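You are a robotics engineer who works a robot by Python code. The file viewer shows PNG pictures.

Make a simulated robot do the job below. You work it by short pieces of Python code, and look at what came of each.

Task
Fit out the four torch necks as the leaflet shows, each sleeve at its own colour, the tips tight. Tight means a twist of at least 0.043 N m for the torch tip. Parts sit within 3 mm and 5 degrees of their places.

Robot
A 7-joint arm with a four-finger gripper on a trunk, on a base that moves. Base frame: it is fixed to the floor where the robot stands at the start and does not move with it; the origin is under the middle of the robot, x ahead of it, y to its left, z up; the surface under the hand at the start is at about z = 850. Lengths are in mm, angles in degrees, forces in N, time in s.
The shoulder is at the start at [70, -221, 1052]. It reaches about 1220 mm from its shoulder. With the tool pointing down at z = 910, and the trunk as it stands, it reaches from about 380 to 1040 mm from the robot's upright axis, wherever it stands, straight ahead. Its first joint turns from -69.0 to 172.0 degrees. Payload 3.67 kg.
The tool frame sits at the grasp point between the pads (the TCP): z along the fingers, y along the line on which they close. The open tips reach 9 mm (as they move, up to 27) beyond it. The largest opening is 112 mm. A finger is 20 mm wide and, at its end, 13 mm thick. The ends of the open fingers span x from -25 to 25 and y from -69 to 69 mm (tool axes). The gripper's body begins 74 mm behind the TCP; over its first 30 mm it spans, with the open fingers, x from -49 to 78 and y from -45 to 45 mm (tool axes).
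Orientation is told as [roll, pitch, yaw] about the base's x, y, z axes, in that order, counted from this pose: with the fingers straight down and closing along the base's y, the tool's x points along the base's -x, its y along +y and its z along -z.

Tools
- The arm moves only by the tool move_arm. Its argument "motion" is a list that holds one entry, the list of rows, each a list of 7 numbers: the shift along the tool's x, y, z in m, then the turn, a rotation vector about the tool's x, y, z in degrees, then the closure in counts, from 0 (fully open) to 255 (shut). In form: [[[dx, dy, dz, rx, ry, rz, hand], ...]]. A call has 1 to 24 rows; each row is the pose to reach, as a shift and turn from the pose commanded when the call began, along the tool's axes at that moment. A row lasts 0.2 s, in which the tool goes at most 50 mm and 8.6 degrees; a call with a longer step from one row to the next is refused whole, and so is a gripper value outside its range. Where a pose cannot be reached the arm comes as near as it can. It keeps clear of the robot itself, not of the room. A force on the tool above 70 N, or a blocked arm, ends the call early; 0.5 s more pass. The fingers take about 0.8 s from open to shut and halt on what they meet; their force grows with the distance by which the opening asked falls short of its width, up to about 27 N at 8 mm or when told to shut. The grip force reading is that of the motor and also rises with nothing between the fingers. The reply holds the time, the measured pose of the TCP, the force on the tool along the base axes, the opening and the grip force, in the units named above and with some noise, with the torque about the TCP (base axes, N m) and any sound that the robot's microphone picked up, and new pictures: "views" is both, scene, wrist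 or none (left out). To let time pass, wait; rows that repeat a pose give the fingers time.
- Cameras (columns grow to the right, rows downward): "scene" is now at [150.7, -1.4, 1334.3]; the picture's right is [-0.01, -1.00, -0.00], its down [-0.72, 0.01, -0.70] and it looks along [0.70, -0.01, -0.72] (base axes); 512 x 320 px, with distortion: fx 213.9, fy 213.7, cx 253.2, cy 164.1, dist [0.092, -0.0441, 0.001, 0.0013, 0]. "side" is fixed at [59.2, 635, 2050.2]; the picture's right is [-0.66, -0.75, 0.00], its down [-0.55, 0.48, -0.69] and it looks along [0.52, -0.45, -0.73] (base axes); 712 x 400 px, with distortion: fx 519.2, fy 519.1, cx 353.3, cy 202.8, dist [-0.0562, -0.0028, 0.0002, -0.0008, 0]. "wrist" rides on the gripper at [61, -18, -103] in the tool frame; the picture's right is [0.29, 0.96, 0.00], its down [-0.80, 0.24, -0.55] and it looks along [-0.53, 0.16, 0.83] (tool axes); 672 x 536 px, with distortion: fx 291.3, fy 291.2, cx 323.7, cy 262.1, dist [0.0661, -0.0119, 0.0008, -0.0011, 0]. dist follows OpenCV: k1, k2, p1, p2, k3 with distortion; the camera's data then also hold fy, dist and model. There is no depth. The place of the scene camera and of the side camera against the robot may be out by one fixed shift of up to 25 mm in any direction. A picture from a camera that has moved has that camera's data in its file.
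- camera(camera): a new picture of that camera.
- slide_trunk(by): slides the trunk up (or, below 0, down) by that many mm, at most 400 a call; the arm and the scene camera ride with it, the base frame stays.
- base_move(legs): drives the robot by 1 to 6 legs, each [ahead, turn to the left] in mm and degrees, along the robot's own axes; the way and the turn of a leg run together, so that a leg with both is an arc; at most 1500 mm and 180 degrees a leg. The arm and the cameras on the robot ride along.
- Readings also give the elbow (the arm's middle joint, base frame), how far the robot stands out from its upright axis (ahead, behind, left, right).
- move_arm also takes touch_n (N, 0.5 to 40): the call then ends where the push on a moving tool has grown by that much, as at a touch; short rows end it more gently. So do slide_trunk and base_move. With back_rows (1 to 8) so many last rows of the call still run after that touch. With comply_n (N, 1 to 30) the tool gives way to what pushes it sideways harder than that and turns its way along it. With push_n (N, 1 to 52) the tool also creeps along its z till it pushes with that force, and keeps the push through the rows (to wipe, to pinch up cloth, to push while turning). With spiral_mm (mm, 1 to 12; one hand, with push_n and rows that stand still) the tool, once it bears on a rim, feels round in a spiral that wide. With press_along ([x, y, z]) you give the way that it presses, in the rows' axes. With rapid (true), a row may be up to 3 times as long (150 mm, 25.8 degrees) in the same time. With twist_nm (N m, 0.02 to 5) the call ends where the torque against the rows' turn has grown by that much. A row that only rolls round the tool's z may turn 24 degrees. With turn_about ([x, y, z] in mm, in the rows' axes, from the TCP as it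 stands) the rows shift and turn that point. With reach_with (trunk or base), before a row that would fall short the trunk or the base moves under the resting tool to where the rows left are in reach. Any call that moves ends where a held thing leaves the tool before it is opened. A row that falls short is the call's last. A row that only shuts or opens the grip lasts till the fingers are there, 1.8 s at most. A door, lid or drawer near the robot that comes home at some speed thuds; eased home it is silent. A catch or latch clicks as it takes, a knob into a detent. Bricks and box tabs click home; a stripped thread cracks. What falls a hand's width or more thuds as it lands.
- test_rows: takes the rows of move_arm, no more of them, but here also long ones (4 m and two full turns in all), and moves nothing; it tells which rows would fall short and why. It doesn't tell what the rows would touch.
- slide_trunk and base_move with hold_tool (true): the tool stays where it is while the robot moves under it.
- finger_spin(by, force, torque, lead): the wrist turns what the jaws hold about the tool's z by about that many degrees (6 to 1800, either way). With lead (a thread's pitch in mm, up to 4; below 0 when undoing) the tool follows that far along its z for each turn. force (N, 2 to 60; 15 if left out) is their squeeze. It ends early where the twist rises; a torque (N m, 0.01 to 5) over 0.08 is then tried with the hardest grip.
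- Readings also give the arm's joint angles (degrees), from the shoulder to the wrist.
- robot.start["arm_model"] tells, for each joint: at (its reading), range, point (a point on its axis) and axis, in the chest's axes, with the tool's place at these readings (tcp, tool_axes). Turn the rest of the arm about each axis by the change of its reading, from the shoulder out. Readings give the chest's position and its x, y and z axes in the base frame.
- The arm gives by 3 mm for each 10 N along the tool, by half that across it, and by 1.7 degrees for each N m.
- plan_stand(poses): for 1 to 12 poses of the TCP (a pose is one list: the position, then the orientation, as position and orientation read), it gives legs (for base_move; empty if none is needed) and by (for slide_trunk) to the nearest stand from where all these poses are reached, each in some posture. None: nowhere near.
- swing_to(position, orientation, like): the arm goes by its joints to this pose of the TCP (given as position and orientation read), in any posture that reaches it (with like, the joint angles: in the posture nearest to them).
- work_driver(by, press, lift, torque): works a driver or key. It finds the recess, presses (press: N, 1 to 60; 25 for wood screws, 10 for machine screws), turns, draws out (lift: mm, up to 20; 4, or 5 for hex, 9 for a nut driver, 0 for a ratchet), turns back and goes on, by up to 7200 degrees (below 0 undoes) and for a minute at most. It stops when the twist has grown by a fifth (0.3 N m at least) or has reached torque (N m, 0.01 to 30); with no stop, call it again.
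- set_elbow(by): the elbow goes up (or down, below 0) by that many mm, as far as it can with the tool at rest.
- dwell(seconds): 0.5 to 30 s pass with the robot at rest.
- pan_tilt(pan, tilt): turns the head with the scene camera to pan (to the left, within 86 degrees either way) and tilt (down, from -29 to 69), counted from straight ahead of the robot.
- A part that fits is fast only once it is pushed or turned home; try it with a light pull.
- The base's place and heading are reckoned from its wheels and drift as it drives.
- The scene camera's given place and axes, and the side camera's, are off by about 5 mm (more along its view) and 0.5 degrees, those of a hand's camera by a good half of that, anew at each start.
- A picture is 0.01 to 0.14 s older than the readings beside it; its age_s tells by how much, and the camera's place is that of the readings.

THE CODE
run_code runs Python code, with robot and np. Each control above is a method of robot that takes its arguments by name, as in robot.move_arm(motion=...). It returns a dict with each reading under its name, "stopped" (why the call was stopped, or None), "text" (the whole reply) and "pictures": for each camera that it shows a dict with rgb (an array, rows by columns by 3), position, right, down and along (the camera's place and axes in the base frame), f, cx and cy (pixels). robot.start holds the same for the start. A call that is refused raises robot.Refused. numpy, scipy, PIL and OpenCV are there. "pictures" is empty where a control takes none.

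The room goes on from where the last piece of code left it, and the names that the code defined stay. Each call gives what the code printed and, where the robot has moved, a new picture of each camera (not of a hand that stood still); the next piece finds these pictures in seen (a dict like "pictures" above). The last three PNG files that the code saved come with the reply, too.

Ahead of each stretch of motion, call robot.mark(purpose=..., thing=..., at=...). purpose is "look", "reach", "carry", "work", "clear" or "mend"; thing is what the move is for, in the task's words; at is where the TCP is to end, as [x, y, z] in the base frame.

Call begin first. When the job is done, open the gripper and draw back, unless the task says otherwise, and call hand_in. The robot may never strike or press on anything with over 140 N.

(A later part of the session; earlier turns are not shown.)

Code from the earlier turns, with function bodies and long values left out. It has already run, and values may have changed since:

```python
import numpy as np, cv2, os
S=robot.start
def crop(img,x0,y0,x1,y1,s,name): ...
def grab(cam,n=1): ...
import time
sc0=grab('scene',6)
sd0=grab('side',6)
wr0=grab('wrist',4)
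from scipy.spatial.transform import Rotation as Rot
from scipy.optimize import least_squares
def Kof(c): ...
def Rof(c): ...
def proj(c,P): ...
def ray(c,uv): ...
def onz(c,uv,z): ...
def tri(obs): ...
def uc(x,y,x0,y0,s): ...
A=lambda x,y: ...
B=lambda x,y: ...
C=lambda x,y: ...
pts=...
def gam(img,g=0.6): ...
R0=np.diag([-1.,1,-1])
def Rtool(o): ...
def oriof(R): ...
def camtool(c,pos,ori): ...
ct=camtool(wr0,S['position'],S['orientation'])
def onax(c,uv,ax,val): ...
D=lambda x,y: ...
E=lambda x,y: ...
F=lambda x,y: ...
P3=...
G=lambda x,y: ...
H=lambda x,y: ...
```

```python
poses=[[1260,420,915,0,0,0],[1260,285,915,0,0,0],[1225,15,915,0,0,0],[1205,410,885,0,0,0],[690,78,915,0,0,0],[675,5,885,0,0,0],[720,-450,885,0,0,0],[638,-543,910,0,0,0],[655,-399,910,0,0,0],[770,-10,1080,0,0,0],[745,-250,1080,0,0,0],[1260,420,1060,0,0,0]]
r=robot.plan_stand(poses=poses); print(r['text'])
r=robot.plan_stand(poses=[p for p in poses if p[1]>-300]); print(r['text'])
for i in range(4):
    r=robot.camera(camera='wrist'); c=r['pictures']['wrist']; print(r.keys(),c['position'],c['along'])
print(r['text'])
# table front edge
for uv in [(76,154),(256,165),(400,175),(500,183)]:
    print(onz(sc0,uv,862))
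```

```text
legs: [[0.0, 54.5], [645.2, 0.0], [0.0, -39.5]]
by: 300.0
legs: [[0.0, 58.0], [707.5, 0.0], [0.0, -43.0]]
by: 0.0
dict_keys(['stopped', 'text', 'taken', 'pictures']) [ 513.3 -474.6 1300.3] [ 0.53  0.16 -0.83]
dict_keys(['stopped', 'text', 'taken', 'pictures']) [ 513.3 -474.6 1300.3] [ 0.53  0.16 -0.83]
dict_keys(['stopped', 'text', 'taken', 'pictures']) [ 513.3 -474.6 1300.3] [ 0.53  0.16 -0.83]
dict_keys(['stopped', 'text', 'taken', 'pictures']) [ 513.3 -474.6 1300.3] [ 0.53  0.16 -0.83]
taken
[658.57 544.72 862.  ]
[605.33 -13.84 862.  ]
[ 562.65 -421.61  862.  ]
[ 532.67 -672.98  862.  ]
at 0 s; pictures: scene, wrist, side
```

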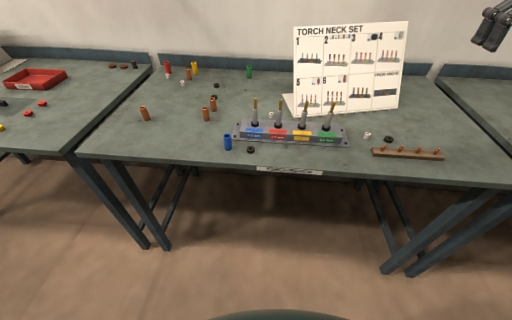

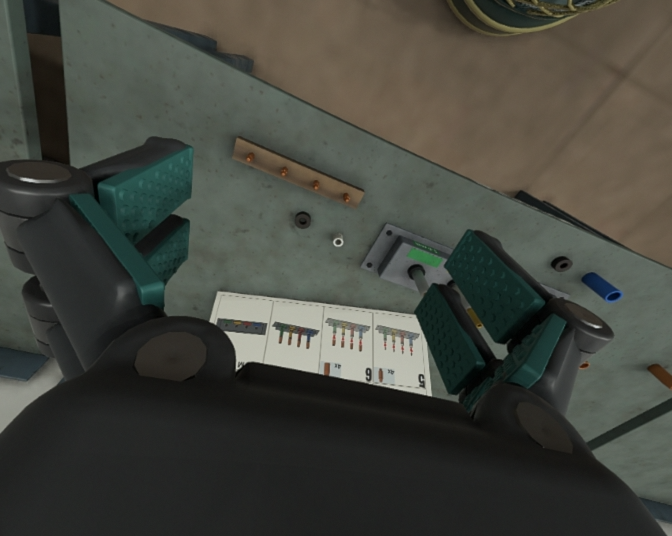

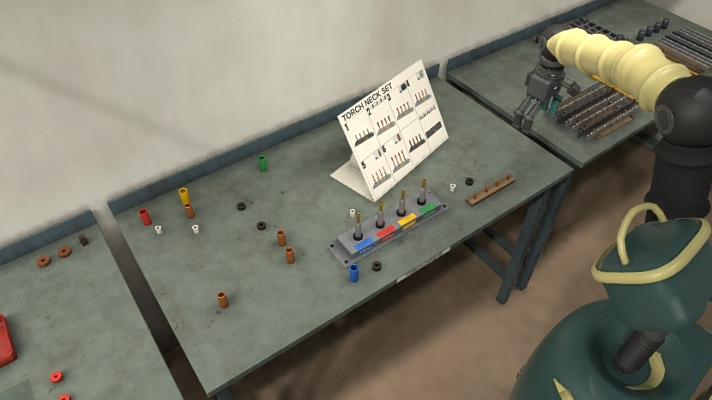

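```python
def tostand(p,bx,by,h,dz=0):
    c,s=np.cos(np.radians(h)),np.sin(np.radians(h)); dx,dy=p[0]-bx,p[1]-by
    return [c*dx+s*dy,-s*dx+c*dy,p[2]-dz,p[3],p[4],p[5]-h]
poses=[[1275,425,915,0,0,0],[1275,425,1040,0,0,0],[1235,15,915,0,0,0],[1215,410,885,0,0,0],[680,78,915,0,0,0],[665,5,885,0,0,0],[665,5,1050,0,0,0],[630,-553,910,0,0,0],[630,-553,1050,0,0,0],[770,-10,1080,0,0,0],[770,-10,930,0,0,0],[745,-250,1080,0,0,0]]
for bx,by,h in [(300,300,0),(280,300,15),(260,350,15),(240,300,25),(300,400,0),(250,250,30),(220,200,40),(280,400,10)]:
    for dz in (0,150,300):
        t0=time.time()
        r=robot.plan_stand(poses=[tostand(p,bx,by,h,dz) for p in poses])
        print(bx,by,h,dz,r['text'].replace('\n',' '),round(time.time()-t0,1))
print(onz(sc0,(165,249),0),onz(sc0,(146,248),0),onz(sc0,(385,273),0))
```

```text
300 300 0 0 legs: [[0.0, 26.6], [167.7, 0.0], [0.0, -11.6]] by: -300.0 0.5
300 300 0 150 legs: [[0.0, 45.0], [318.2, 0.0], [0.0, -45.0]] by: 300.0 0.4
300 300 0 300 legs: [[0.0, 14.0], [309.2, 0.0], [0.0, -14.0]] by: 300.0 0.4
280 300 15 0 legs: [[0.0, 56.3], [270.4, 0.0], [0.0, -56.3]] by: 300.0 0.7
280 300 15 150 legs: [[0.0, 33.7], [270.4, 0.0], [0.0, -33.7]] by: 300.0 0.4
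280 300 15 300 legs: [[0.0, -18.4], [237.2, 0.0], [0.0, 33.4]] by: 300.0 0.3
260 350 15 0 legs: [[0.0, 45.0], [212.1, 0.0], [0.0, -45.0]] by: 300.0 0.4
260 350 15 150 legs: [[0.0, 33.7], [270.4, 0.0], [0.0, -33.7]] by: 200.0 0.4
260 350 15 300 legs: [[0.0, -14.0], [309.2, 0.0], [0.0, 14.0]] by: 300.0 0.3
240 300 25 0 legs: [[0.0, 33.7], [270.4, 0.0], [0.0, -33.7]] by: 300.0 0.6
240 300 25 150 legs: [[0.0, 18.4], [237.2, 0.0], [0.0, -18.4]] by: 300.0 0.4
240 300 25 300 legs: [[0.0, -33.7], [270.4, 0.0], [0.0, 48.7]] by: 300.0 0.4
300 400 0 0 legs: [[0.0, 63.4], [167.7, 0.0], [0.0, -48.4]] by: 300.0 0.6
300 400 0 150 legs: [[0.0, 63.4], [167.7, 0.0], [0.0, -63.4]] by: 100.0 0.5
300 400 0 300 legs: [[0.0, 18.4], [237.2, 0.0], [0.0, -18.4]] by: 200.0 0.4
250 250 30 0 legs: [[300.0, 0.0], [0.0, -15.0]] by: -300.0 0.6
250 250 30 150 legs: [[0.0, 14.0], [309.2, 0.0], [0.0, -14.0]] by: 300.0 0.5
250 250 30 300 legs: [[0.0, -18.4], [237.2, 0.0], [0.0, 18.4]] by: 300.0 0.3
220 200 40 0 legs: [[0.0, 33.7], [270.4, 0.0], [0.0, -33.7]] by: 300.0 0.5
220 200 40 150 legs: [[0.0, 33.7], [270.4, 0.0], [0.0, -33.7]] by: 200.0 0.6
220 200 40 300 legs: [[0.0, -26.6], [335.4, 0.0], [0.0, 26.6]] by: 300.0 0.4
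280 400 10 0 legs: [[0.0, 45.0], [106.1, 0.0], [0.0, -15.0]] by: 300.0 0.7
280 400 10 150 legs: [[0.0, 18.4], [237.2, 0.0], [0.0, -18.4]] by: 300.0 0.5
280 400 10 300 legs: [[0.0, -14.0], [309.2, 0.0], [0.0, 14.0]] by: 300.0 0.4
[721.05 538.63   0.  ] [730.58 656.13   0.  ] [ 580.35 -750.02    0.  ]
at 0 s; pictures: scene, wrist, side
```

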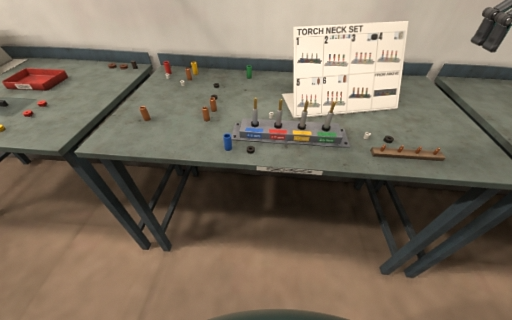

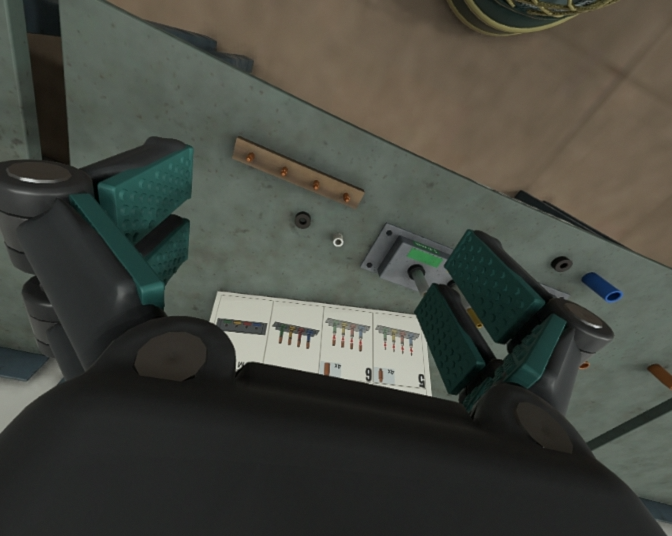

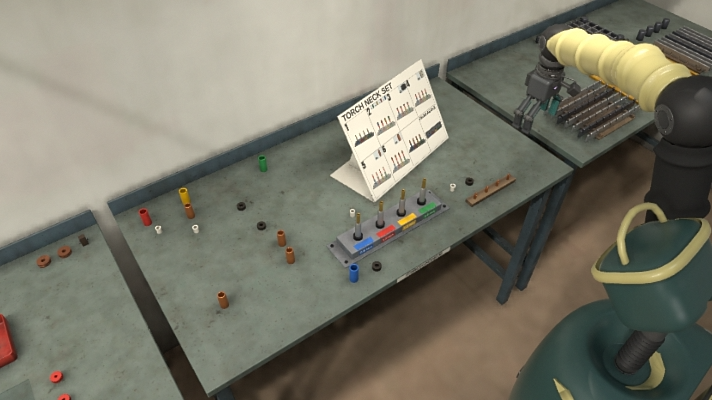

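```python
AM=S['arm_model']; q_at=np.array(AM['at']); qlim=np.array(AM['range'])
PT=np.array(AM['point']); AX=np.array(AM['axis']); AX/=np.linalg.norm(AX,axis=1)[:,None]
def rodr(a,t):
    K=np.array([[0,-a[2],a[1]],[a[2],0,-a[0]],[-a[1],a[0],0]]); return np.eye(3)+np.sin(t)*K+(1-np.cos(t))*K@K
def fk(q,full=False):
    R=np.eye(3);t=np.zeros(3);pts=[];axs=[]
    for i in range(7):
        pts.append(R@PT[i]+t); axs.append(R@AX[i])
        Ri=rodr(AX[i],np.radians(q[i]-q_at[i])); ti=PT[i]-Ri@PT[i]
        t=R@ti+t; R=R@Ri
    p=R@np.array(AM['tcp'])+t; Rt=R@np.array(AM['tool_axes']).T
    return (p,Rt,np.array(pts),np.array(axs)) if full else (p,Rt)
def ik(p,R,q0,it=60):
    q=np.array(q0,float)
    for _ in range(it):
        pp,RR,pts,axs=fk(q,True)
        e=np.r_[p-pp,300*Rot.from_matrix(R@RR.T).as_rotvec()]
        if np.linalg.norm(e)<0.05: break
        J=np.r_[np.cross(axs,pp-pts).T,300*axs.T]
        act=np.ones(7,bool)
        for _2 in range(3):
            Ja=J*act; dq=np.degrees(Ja.T@np.linalg.solve(Ja@Ja.T+100*np.eye(6),e))
            bad=((q<=qlim[:,0]+1e-6)&(dq<0))|((q>=qlim[:,1]-1e-6)&(dq>0))
            if not bad.any(): break
            act&=~bad
        m=np.abs(dq).max()
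        if m>15: dq*=15/m
        q=np.clip(q+dq,qlim[:,0],qlim[:,1])
    return q,np.linalg.norm(e)
print(np.linalg.norm(PT[3]-PT[1]),np.linalg.norm(PT[5]-PT[3]))
for q4 in (2,10,20,30,45,60,90,120,144):
    q=q_at.copy();q[3]=q4;_,_,pts,_=fk(q,True);print(q4,np.linalg.norm(pts[5]-pts[1]))
# what the planner accepts with no move
for p in [[1040,0,910],[1000,0,910],[960,0,910],[900,100,910],[900,200,910],[850,300,910],[800,400,910],[400,-250,910],[400,-300,1050],[380,-350,900],[450,-300,1080],[300,-800,910]]:
    r=robot.plan_stand(poses=[p+[0,0,0]]); q,e=ik(np.array(p)-[0,0,1052.6],R0,q_at,200)
    print(p,r['text'].replace('\n',' '),q,round(e,1))
```

```text
521.2613356081573 481.39644784730183
2 1001.111591797308
10 1002.5564711582539
20 997.5062674681832
30 984.8767138593012
45 951.9481049961041
60 902.7632858721214
90 759.2811853720317
120 564.3226585907458
144 380.3951716728132
[1040, 0, 910] legs: [[225.0, 0.0]] by: 0.0 [103.68 -16.13 -19.72  19.51  23.03 -85.19   8.87] 0.0
[1000, 0, 910] legs: [[0.0, 26.6], [167.7, 0.0], [0.0, -26.6]] by: 0.0 [114.71 -20.44 -17.41  42.29  25.24 -74.69   4.14] 0.0
[960, 0, 910] legs: [[150.0, 0.0]] by: 0.0 [121.47 -22.28 -13.97  55.15  25.3  -68.66   2.04] 0.0
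[900, 100, 910] legs: [[0.0, 45.0], [106.1, 0.0], [0.0, -45.0]] by: 0.0 [127.65 -22.98   2.59  62.41  13.11 -63.24  14.1 ] 0.0
[900, 200, 910] legs: [[150.0, 0.0]] by: 0.0 [122.14 -23.    14.43  51.07  -0.59 -68.24  27.15] 0.0
[850, 300, 910] legs: [[0.0, 26.6], [167.7, 0.0], [0.0, -26.6]] by: 0.0 [119.5  -23.    32.25  48.7  -18.64 -70.67  41.62] 0.0
[800, 400, 910] legs: [[0.0, 45.0], [106.1, 0.0], [0.0, -30.0]] by: 0.0 [107.77 -23.    63.04  41.3  -53.43 -81.72  57.55] 0.0
[400, -250, 910] legs: [[-75.0, 0.0]] by: 0.0 [164.45 -23.   -16.73 144.    43.3  -38.93 -49.31] 32.4
[400, -300, 1050] legs: [] by: 0.0 [170.   -23.   -32.87 137.97  32.28 -55.75 -53.49] 47.6
[380, -350, 900] legs: [[-75.0, 0.0]] by: 0.0 [155.84 -18.04 -35.17 144.    47.31 -38.82 -70.46] 30.6
[450, -300, 1080] legs: [] by: 0.0 [170.   -23.   -30.91 130.84  30.11 -60.2  -47.45] 37.5
[300, -800, 910] legs: [] by: 0.0 [169.88  28.87 -64.71 110.94  -4.04 -38.81 -64.86] 0.0
at 0 s; pictures: scene, wrist, side
```

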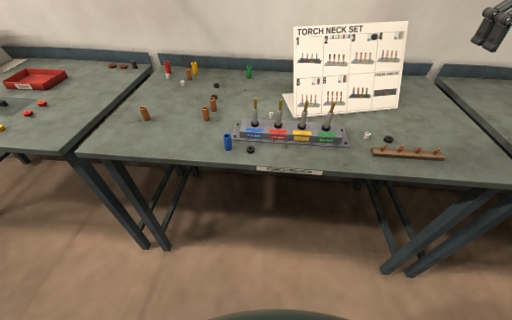

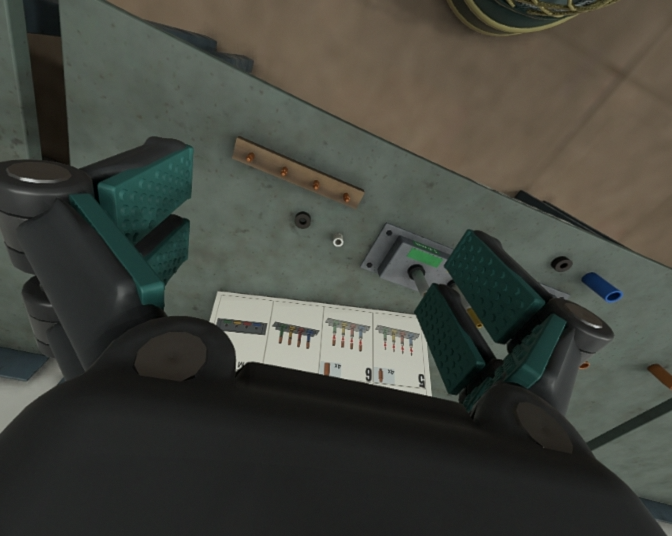

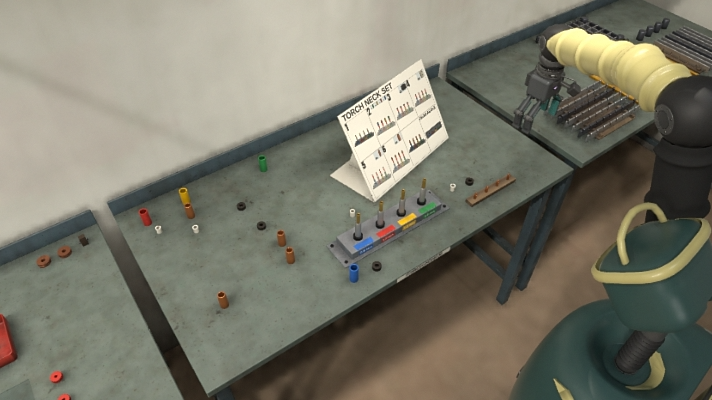

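```python
from scipy.interpolate import CubicSpline, PchipInterpolator
from scipy.spatial.transform import Slerp
import pickle
class St: pass
st=St(); st.P=np.array(S['position'],float); st.R=Rtool(S['orientation']); st.g=0; st.last=S; st.stand=0
LOG=[]; VIEWS=[]
def keep(p,r,tag):
    v=dict(p); v['pos']=np.array(r['position']); v['ori']=np.array(r['orientation']); v['tag']=tag; v['stand']=st.stand; v['w']=r['grip_width']
    v['cmdP']=st.P.copy(); VIEWS.append(v); return v
keep(wr0,S,'start')
def rows_from(Ps,Rs,gs):
    out=[]
    for P,R,g in zip(Ps,Rs,gs):
        d=st.R.T@(np.array(P)-st.P)/1000; rv=Rot.from_matrix(st.R.T@R).as_rotvec(degrees=True)
        out.append([float(x) for x in d]+[float(x) for x in rv]+[float(g)])
    return out
def brief(r):
    print('t',r['t'],'pos',r['position'],'ori',r['orientation'],'F',r['force'],'T',r['ft_torque'],'w',r['grip_width'],'ff',r['finger_force'],'stop',r['stopped'])
    print('   cmd',st.P,oriof(st.R),'q',r['joint angles'],'elbow',r['elbow'])
    known=('t:','position','orientation','force:','ft_torque','grip_width','finger_force','joint angles','elbow','trunk travel','robot x','stands out','chest','head pan')
    for l in r['text'].split('\n'):
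        if l and not l.startswith(known): print('   >>',l)
def send(Ps,Rs,gs,**kw):
    rows=rows_from(Ps,Rs,gs)
    r=robot.move_arm(motion=[rows],**kw)
    st.last=r; st.g=gs[-1]
    if r['stopped'] or 'push_n' in kw or 'comply_n' in kw:
        st.P=np.array(r['position'],float); st.R=Rtool(r['orientation'])
    else: st.P=np.array(Ps[-1],float); st.R=Rs[-1]
    LOG.append((st.P.copy(),oriof(st.R),{k:v for k,v in r.items() if k!='pictures'})); brief(r); return r
def rounded(pts,rad):
    pts=[np.array(p,float) for p in pts]; out=[pts[0]]
    for i in range(1,len(pts)-1):
        a,b,c=pts[i-1:i+2]; la=np.linalg.norm(b-a); lc=np.linalg.norm(c-b)
        rr=rad[i-1] if np.ndim(rad) else rad
        ra=min(rr,la*(0.9 if i==1 else .5)); rc=min(rr,lc*(0.9 if i==len(pts)-2 else .5))
        p0=b+(a-b)*ra/la; p2=b+(c-b)*rc/lc
        for t in np.linspace(0,1,21): out.append((1-t)**2*p0+2*t*(1-t)*b+t*t*p2)
    out.append(pts[-1]); return np.array(out)
def profile(L,vmax,acc,dec=None,nmin=1):
    dec=dec or acc
    for n in range(max(1,nmin),200):
        v=np.minimum(np.minimum(acc*(np.arange(n)+0.6),dec*(n-np.arange(n)-0.4)),vmax)
        if v.sum()>=L: return np.cumsum(v)/v.sum()
def plan(pts,ori=None,g=None,rad=60,vmax=46,acc=16,dec=None,gspan=(0,.7),ospan=(0,1),nmin=1):
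    path=rounded([st.P]+list(pts),rad); s=np.r_[0,np.cumsum(np.linalg.norm(np.diff(path,axis=0),axis=1))]
    R1=st.R if ori is None else Rtool(ori); ang=np.degrees(Rot.from_matrix(st.R.T@R1).magnitude())
    sl=Slerp([0,1],Rot.from_matrix([st.R,R1])); g=st.g if g is None else g
    while True:
        u=profile(s[-1],vmax,acc,dec,nmin); n=len(u); tt=np.arange(1,n+1)/n
        uo=np.clip((tt-ospan[0])/(ospan[1]-ospan[0]),0,1); uo=0.5*uo+0.5*uo*uo*(3-2*uo)
        if (np.diff(np.r_[0,uo])*ang).max()<8.3: break
        nmin=n+1
    Ps=np.stack([np.interp(u*s[-1],s,path[:,k]) for k in range(3)],1)
    Rs=list(sl(uo).as_matrix()); gs=[g if t>gspan[0] else st.g for t in tt]
    return list(Ps),Rs,gs
def go(pts,ori=None,g=None,test=False,kw={},**k):
    Ps,Rs,gs=plan(pts,ori,g,**k)
    if test:
        print(len(Ps),'rows',robot.test_rows(motion=[rows_from(Ps[:24],Rs[:24],gs[:24])])['text']); return
    assert len(Ps)<=24,len(Ps)
    return send(Ps,Rs,gs,**kw)
def look(tag,n=3):
    v=keep(grab('wrist',n),st.last,tag); return v
go([(690,-150,1120)],ori=[0,0,0],test=True)
go([(690,-150,1120),(690,78,1000),(690,78,920)],ori=[0,0,0],test=True)
robot.mark(purpose='reach',thing='blue sleeve',at=[689,79,915])
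r=go([(690,-150,1120)],ori=[0,0,0])
v1=look('pass necks')
```

```text
10 rows every row is in reach
18 rows every row is in reach
t 2.4 pos [689.3, -150.7, 1121.3] ori [-0.1, 0.1, 0.1] F [-0.3, 0.2, -0.2] T [0.03, 0.0, -0.01] w 111.8 ff 0.0 stop None
   cmd [ 690. -150. 1120.] [ 0.  0. -0.] q [163.7, -11.5, -2.2, 101.8, 13.0, -62.7, -4.9] elbow [250.4, -117.2, 1531.5]
   >> joints allow a turn about the tool's z of: [10.0, -220.0]
at 2 s; pictures: scene, wrist, side
```

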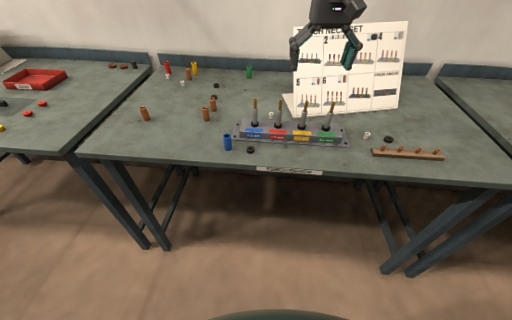

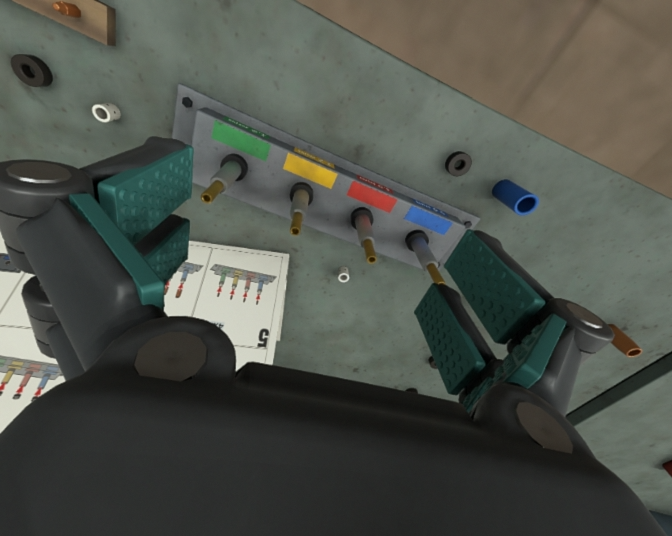

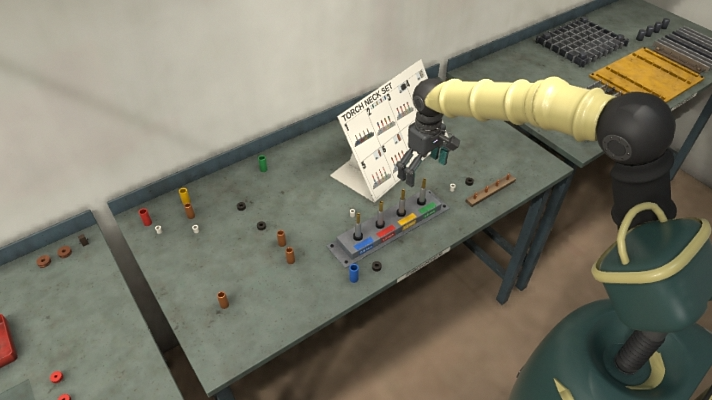

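```python
crop(gam(v1['rgb'],.8),165,70,345,250,6,'a.png')
crop(gam(v1['rgb'],.8),325,140,555,300,5,'b.png')
crop(gam(v1['rgb'],.8),0,0,140,135,7,'c.png')
for a in (20,60,120,-60):
    print(a,robot.test_rows(motion=[[[0,0,0,0,0,a,0]]])['text'])
ct=camtool(v1,v1['pos'],v1['ori']);print(ct['position'],ct['right'],ct['down'],ct['along'])
```

```text
20 every row is in reach
60 every row is in reach
120 every row is in reach
-60 every row is in reach
[  61.01  -18.27 -102.76] [0.29 0.96 0.  ] [-0.8   0.24 -0.55] [-0.53  0.16  0.83]
at 2 s; pictures: scene, wrist, side, a.png, b.png, c.png
```

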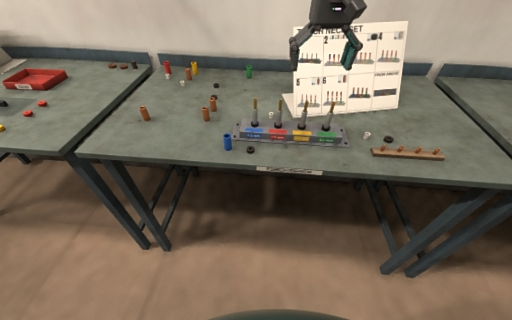

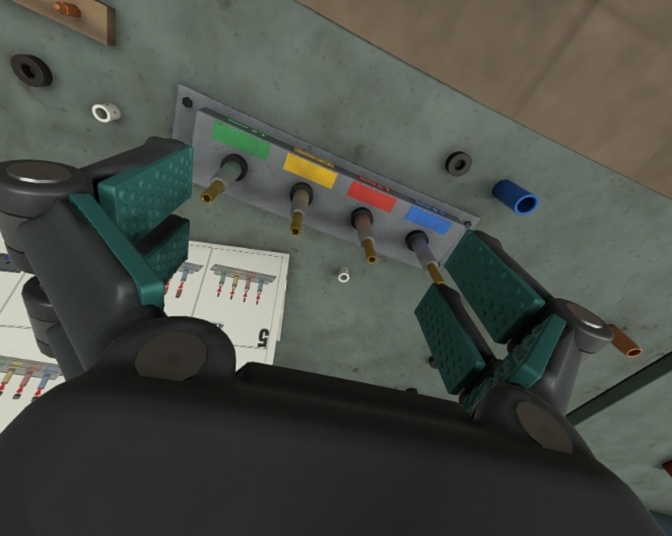

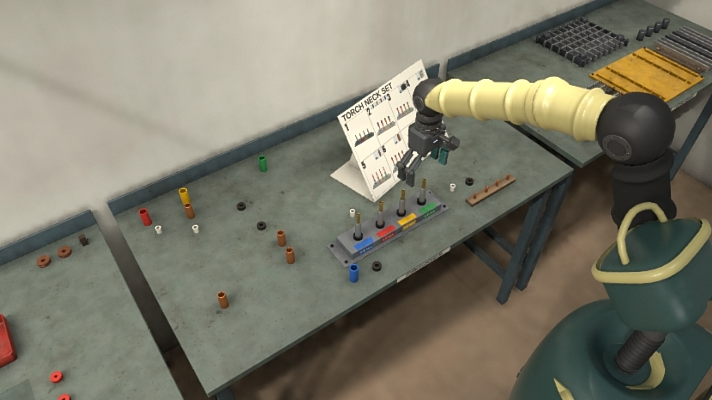

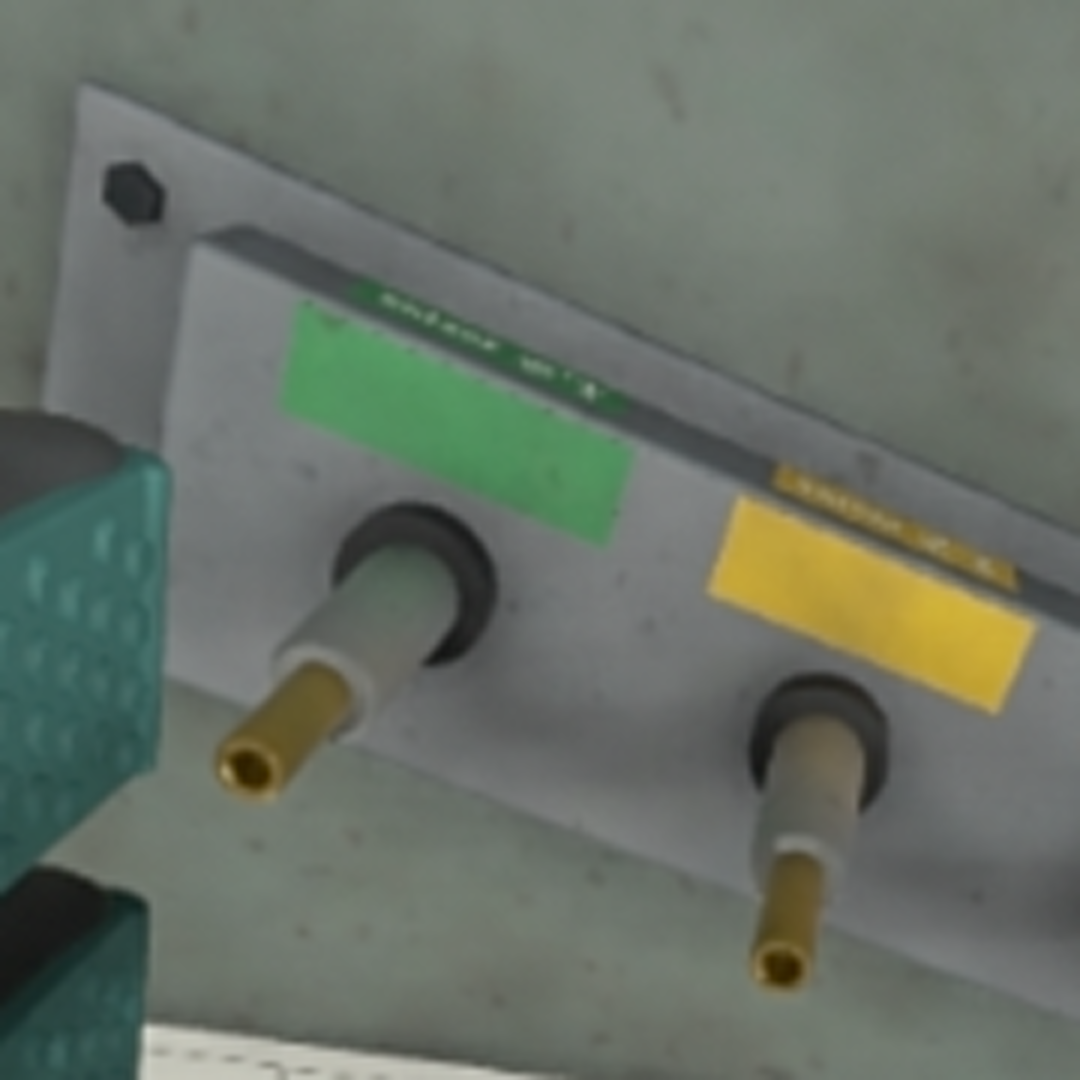

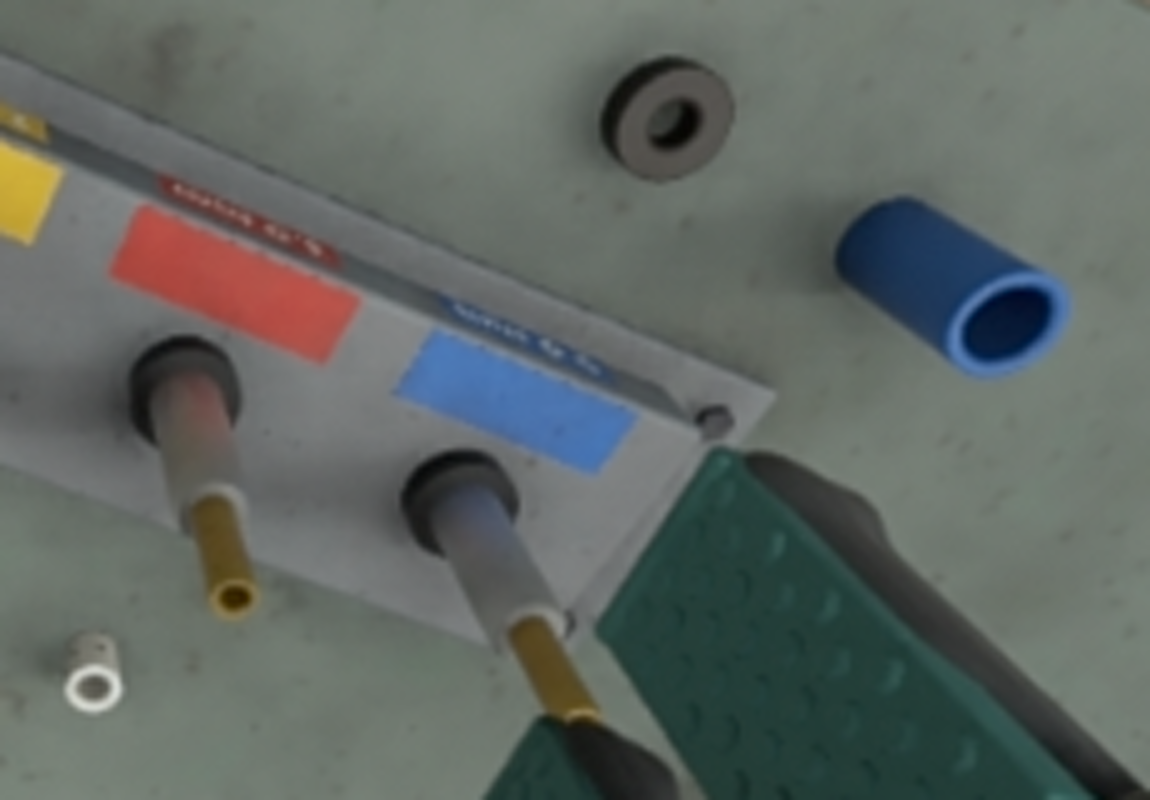

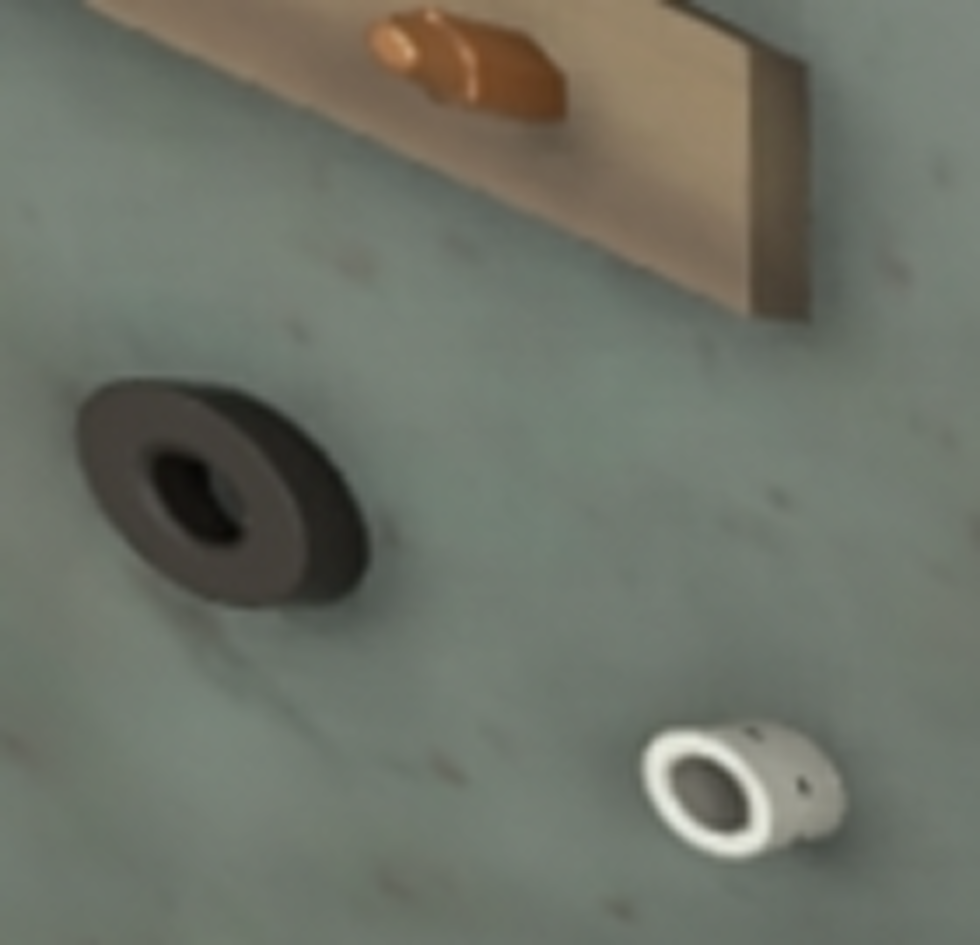

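```python
I1=lambda x,y:uc(x,y,165,70,6); I2=lambda x,y:uc(x,y,325,140,5); I3=lambda x,y:uc(x,y,0,0,7)
OBS={k:{'sc':a,'sd':b} for k,(a,b) in pts.items()}
for k,(a,b,c) in P3.items(): OBS[k]={'sc':a,'sd':b,'w0':c}
OBS['p3']={'sc':D(436,80),'sd':C(500,178),'w1':I1(783,965),'w0':uc(397,578,400,210,5)}
OBS['p4']={'sc':D(570,86),'sd':C(627,113),'w1':I1(251,768)}
OBS['p2']['w1']=I2(235,597); OBS['w3']['w1']=I2(94,688); OBS['k3']['w1']=I2(675,123); OBS['blu']['w1']=I2(1007,324)
OBS['k4']['w1']=I3(194,494); OBS['w4']['w1']=I3(707,792); OBS['t1']['w1']=I3(392,46); OBS['b1']['w1']=I1(131,194)
OBS['b4']={'sc':D(74,257),'sd':C(157,610),'w1':I2(715,421)}
OBS['pc1']={'sc':D(649,307),'sd':C(779,289),'w0':E(833,515),'w1':I1(82,82)}
OBS['pc2']={'sd':C(150,641),'w1':I2(776,393),'w0':F(350,377)}
OBS['gl1']={'w0':E(963,637),'w1':I1(304,299)}; OBS['gl2']={'w0':E(935,680),'w1':I1(279,411)}
OBS['gl3']={'w0':E(1116,690),'w1':I1(636,452)}; OBS['gl4']={'w0':E(1088,738),'w1':I1(607,548)}
OBS['wb']={'w0':E(720,362),'w1':I3(750,46)}; OBS['wb2']={'w0':E(681,442),'w1':I3(750,314)}
def adj(c,x):
    d=dict(c); R=Rof(c); d['position']=c['position']+R.T@x[:3]
    R2=Rot.from_rotvec(np.radians(x[3:6])).as_matrix()@R; d['right'],d['down'],d['along']=R2; return d
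cams={'sc':sc0,'sd':sd0,'w0':wr0,'w1':v1}
names=list(OBS); X0=np.array([tri([(cams[c],uv) for c,uv in OBS[k].items()])[0] for k in names])
def mk(x): return {'sc':adj(sc0,x[0:6]),'sd':adj(sd0,x[6:12]),'w0':adj(wr0,x[12:18]),'w1':adj(v1,x[12:18])}
def res(x):
    cs=mk(x); X=x[18:].reshape(-1,3); r=[]
    for i,k in enumerate(names):
        for c,uv in OBS[k].items(): r+=list((proj(cs[c],X[i])[0]-uv)/0.3)
    r+=list(x[:18]/np.array([15,15,15,.5,.5,.5]*2+[1.5,1.5,1.5,.3,.3,.3]))
    for grp in (['red','yel','grn','blu'],['n1','n2','n3','n4'],['w1','w2','w3','w4'],['k1','k2','k3','k4'],['t1','t2','t3','t4'],['p1','p2','p3','p4']):
        z=X[[names.index(g) for g in grp],2]; r+=list((z-z.mean())/0.3)
    return np.array(r)
sol=least_squares(res,np.r_[np.zeros(18),X0.ravel()],loss='soft_l1')
print(sol.x[:18].reshape(3,6),np.sqrt(np.mean(sol.fun**2)))
W={k:sol.x[18+3*i:21+3*i] for i,k in enumerate(names)}; CAL0=sol.x[:18].copy()
for k in names: print(k,W[k])
```

```text
Traceback (most recent call last):
  File "code11", line 2, in <module>
    OBS={k:{'sc':a,'sd':b} for k,(a,b) in pts.items()}
                                          ^^^^^^^^^
AttributeError: 'numpy.ndarray' object has no attribute 'items'. Did you mean: 'item'?
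at 2 s; pictures: none, as the robot has not moved
```

```python
PP={'red':(A(325,85),B(138,428)),'yel':(A(517,89),B(378,303)),'grn':(A(903,113),B(851,106)),'blu':(A(750,600),C(204,642)),
'n1':(A(157,405),B(606,928)),'n2':(A(594,408),B(1016,659)),'n3':(A(647,343),B(963,555)),'n4':(A(474,131),B(405,391)),
'w1':(A(332,172),B(228,526)),'w2':(A(435,220),B(451,520)),'w3':(A(1058,444),C(194,304)),
'k1':(A(675,242),B(727,389)),'k2':(A(660,323),B(848,506)),'k3':(A(915,689),C(340,628)),
'p1':(A(950,337),C(231,323)),'p2':(A(1127,348),C(368,251))}
OBS={k:{'sc':a,'sd':b} for k,(a,b) in PP.items()}
for k,(a,b,c) in P3.items(): OBS[k]={'sc':a,'sd':b,'w0':c}
OBS['p3']={'sc':D(436,80),'sd':C(500,178),'w1':I1(783,965),'w0':uc(397,578,400,210,5)}
OBS['p4']={'sc':D(570,86),'sd':C(627,113),'w1':I1(251,768)}
OBS['p2']['w1']=I2(235,597); OBS['w3']['w1']=I2(94,688); OBS['k3']['w1']=I2(675,123); OBS['blu']['w1']=I2(1007,324)
OBS['k4']['w1']=I3(194,494); OBS['w4']['w1']=I3(707,792); OBS['t1']['w1']=I3(392,46); OBS['b1']['w1']=I1(131,194)
OBS['b4']={'sc':D(74,257),'sd':C(157,610),'w1':I2(715,421)}
OBS['pc1']={'sc':D(649,307),'sd':C(779,289),'w0':E(833,515),'w1':I1(82,82)}
OBS['pc2']={'sd':C(150,641),'w1':I2(776,393),'w0':F(350,377)}
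OBS['gl1']={'w0':E(963,637),'w1':I1(304,299)}; OBS['gl2']={'w0':E(935,680),'w1':I1(279,411)}
OBS['gl3']={'w0':E(1116,690),'w1':I1(636,452)}; OBS['gl4']={'w0':E(1088,738),'w1':I1(607,548)}
OBS['wb']={'w0':E(720,362),'w1':I3(750,46)}; OBS['wb2']={'w0':E(681,442),'w1':I3(750,314)}
def adj(c,x):
    d=dict(c); R=Rof(c); d['position']=c['position']+R.T@x[:3]
    R2=Rot.from_rotvec(np.radians(x[3:6])).as_matrix()@R; d['right'],d['down'],d['along']=R2; return d
cams={'sc':sc0,'sd':sd0,'w0':wr0,'w1':v1}
names=list(OBS); X0=np.array([tri([(cams[c],uv) for c,uv in OBS[k].items()])[0] for k in names])
def mk(x): return {'sc':adj(sc0,x[0:6]),'sd':adj(sd0,x[6:12]),'w0':adj(wr0,x[12:18]),'w1':adj(v1,x[12:18])}
def res(x):
    cs=mk(x); X=x[18:].reshape(-1,3); r=[]
    for i,k in enumerate(names):
        for c,uv in OBS[k].items(): r+=list((proj(cs[c],X[i])[0]-uv)/0.3)
    r+=list(x[:18]/np.array([15,15,15,.5,.5,.5]*2+[1.5,1.5,1.5,.3,.3,.3]))
    for grp in (['red','yel','grn','blu'],['n1','n2','n3','n4'],['w1','w2','w3','w4'],['k1','k2','k3','k4'],['t1','t2','t3','t4'],['p1','p2','p3','p4']):
        z=X[[names.index(g) for g in grp],2]; r+=list((z-z.mean())/0.3)
    return np.array(r)
sol=least_squares(res,np.r_[np.zeros(18),X0.ravel()],loss='soft_l1')
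print(sol.x[:18].reshape(3,6),np.sqrt(np.mean(sol.fun**2)))
W={k:sol.x[18+3*i:21+3*i] for i,k in enumerate(names)}; CAL0=sol.x[:18].copy()
for k in names: print(k,W[k])
```

```text
[[-13.46   5.32   7.95  -0.13  -0.13   0.27]
 [ -3.41   9.67   1.64   0.     0.13  -0.06]
 [ -0.15   0.05  -0.15   0.21  -0.17   0.03]] 0.5745169652355445
red [1261.62  429.91  905.33]
yel [1260.28  295.92  905.37]
grn [1224.52   24.8   905.4 ]
blu [689.94  89.73 905.38]
n1 [853.59 406.94 900.56]
n2 [855.77 184.21 900.59]
n3 [923.82 165.33 900.56]
n4 [1199.58  314.76  900.59]
w1 [1205.52  419.27  870.26]
w2 [1134.5   332.85  870.3 ]
w3 [872.21 -63.76 870.25]
k1 [1126.3   176.15  862.37]
k2 [1017.43  174.09  862.37]
k3 [676.63  16.24 862.48]
p1 [772.94  -0.21 985.44]
p2 [764.03 -78.85 985.4 ]
w4 [ 741.56 -379.87  870.27]
k4 [ 725.59 -446.19  862.3 ]
t1 [ 661.22 -393.44  887.53]
t2 [ 656.43 -443.05  887.59]
t3 [ 650.56 -492.37  887.52]
t4 [ 645.14 -541.83  887.57]
b1 [ 705.65 -300.04  859.22]
b2 [ 776.19 -307.92  860.5 ]
p3 [ 755.67 -158.14  985.36]
p4 [ 746.95 -237.07  985.43]
b4 [743.99  71.61 859.28]
pc1 [ 691.54 -310.05  854.88]
pc2 [733.45  84.6  855.97]
gl1 [ 707.43 -262.52  885.38]
gl2 [ 726.05 -264.62  887.27]
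gl3 [ 714.25 -203.45  884.84]
gl4 [ 731.66 -205.18  888.07]
wb [ 649.61 -367.73  862.57]
wb2 [ 678.75 -370.43  863.77]
at 2 s; pictures: none, as the robot has not moved
```

```python
robot.mark(purpose='reach',thing='blue sleeve',at=[690,90,915])
r=go([(690,90,1050),(690,90,975)],ori=[0,0,0],g=140,rad=70)
v2=look('above blue')
crop(gam(v2['rgb'],.8),100,20,500,380,3,'a.png')
```

```text
t 4.9 pos [690.5, 89.5, 974.3] ori [0.0, 0.1, 0.1] F [-0.6, -0.1, 0.0] T [-0.03, -0.04, -0.01] w 51.3 ff 0.0 stop None
   cmd [690.  90. 975.] [0. 0. 0.] q [150.6, -12.0, 24.6, 98.3, -2.9, -50.3, 29.1] elbow [346.9, -98.2, 1475.8]
   >> joints allow a turn about the tool's z of: [10.0, -250.0]
at 5 s; pictures: scene, wrist, side, a.png
```

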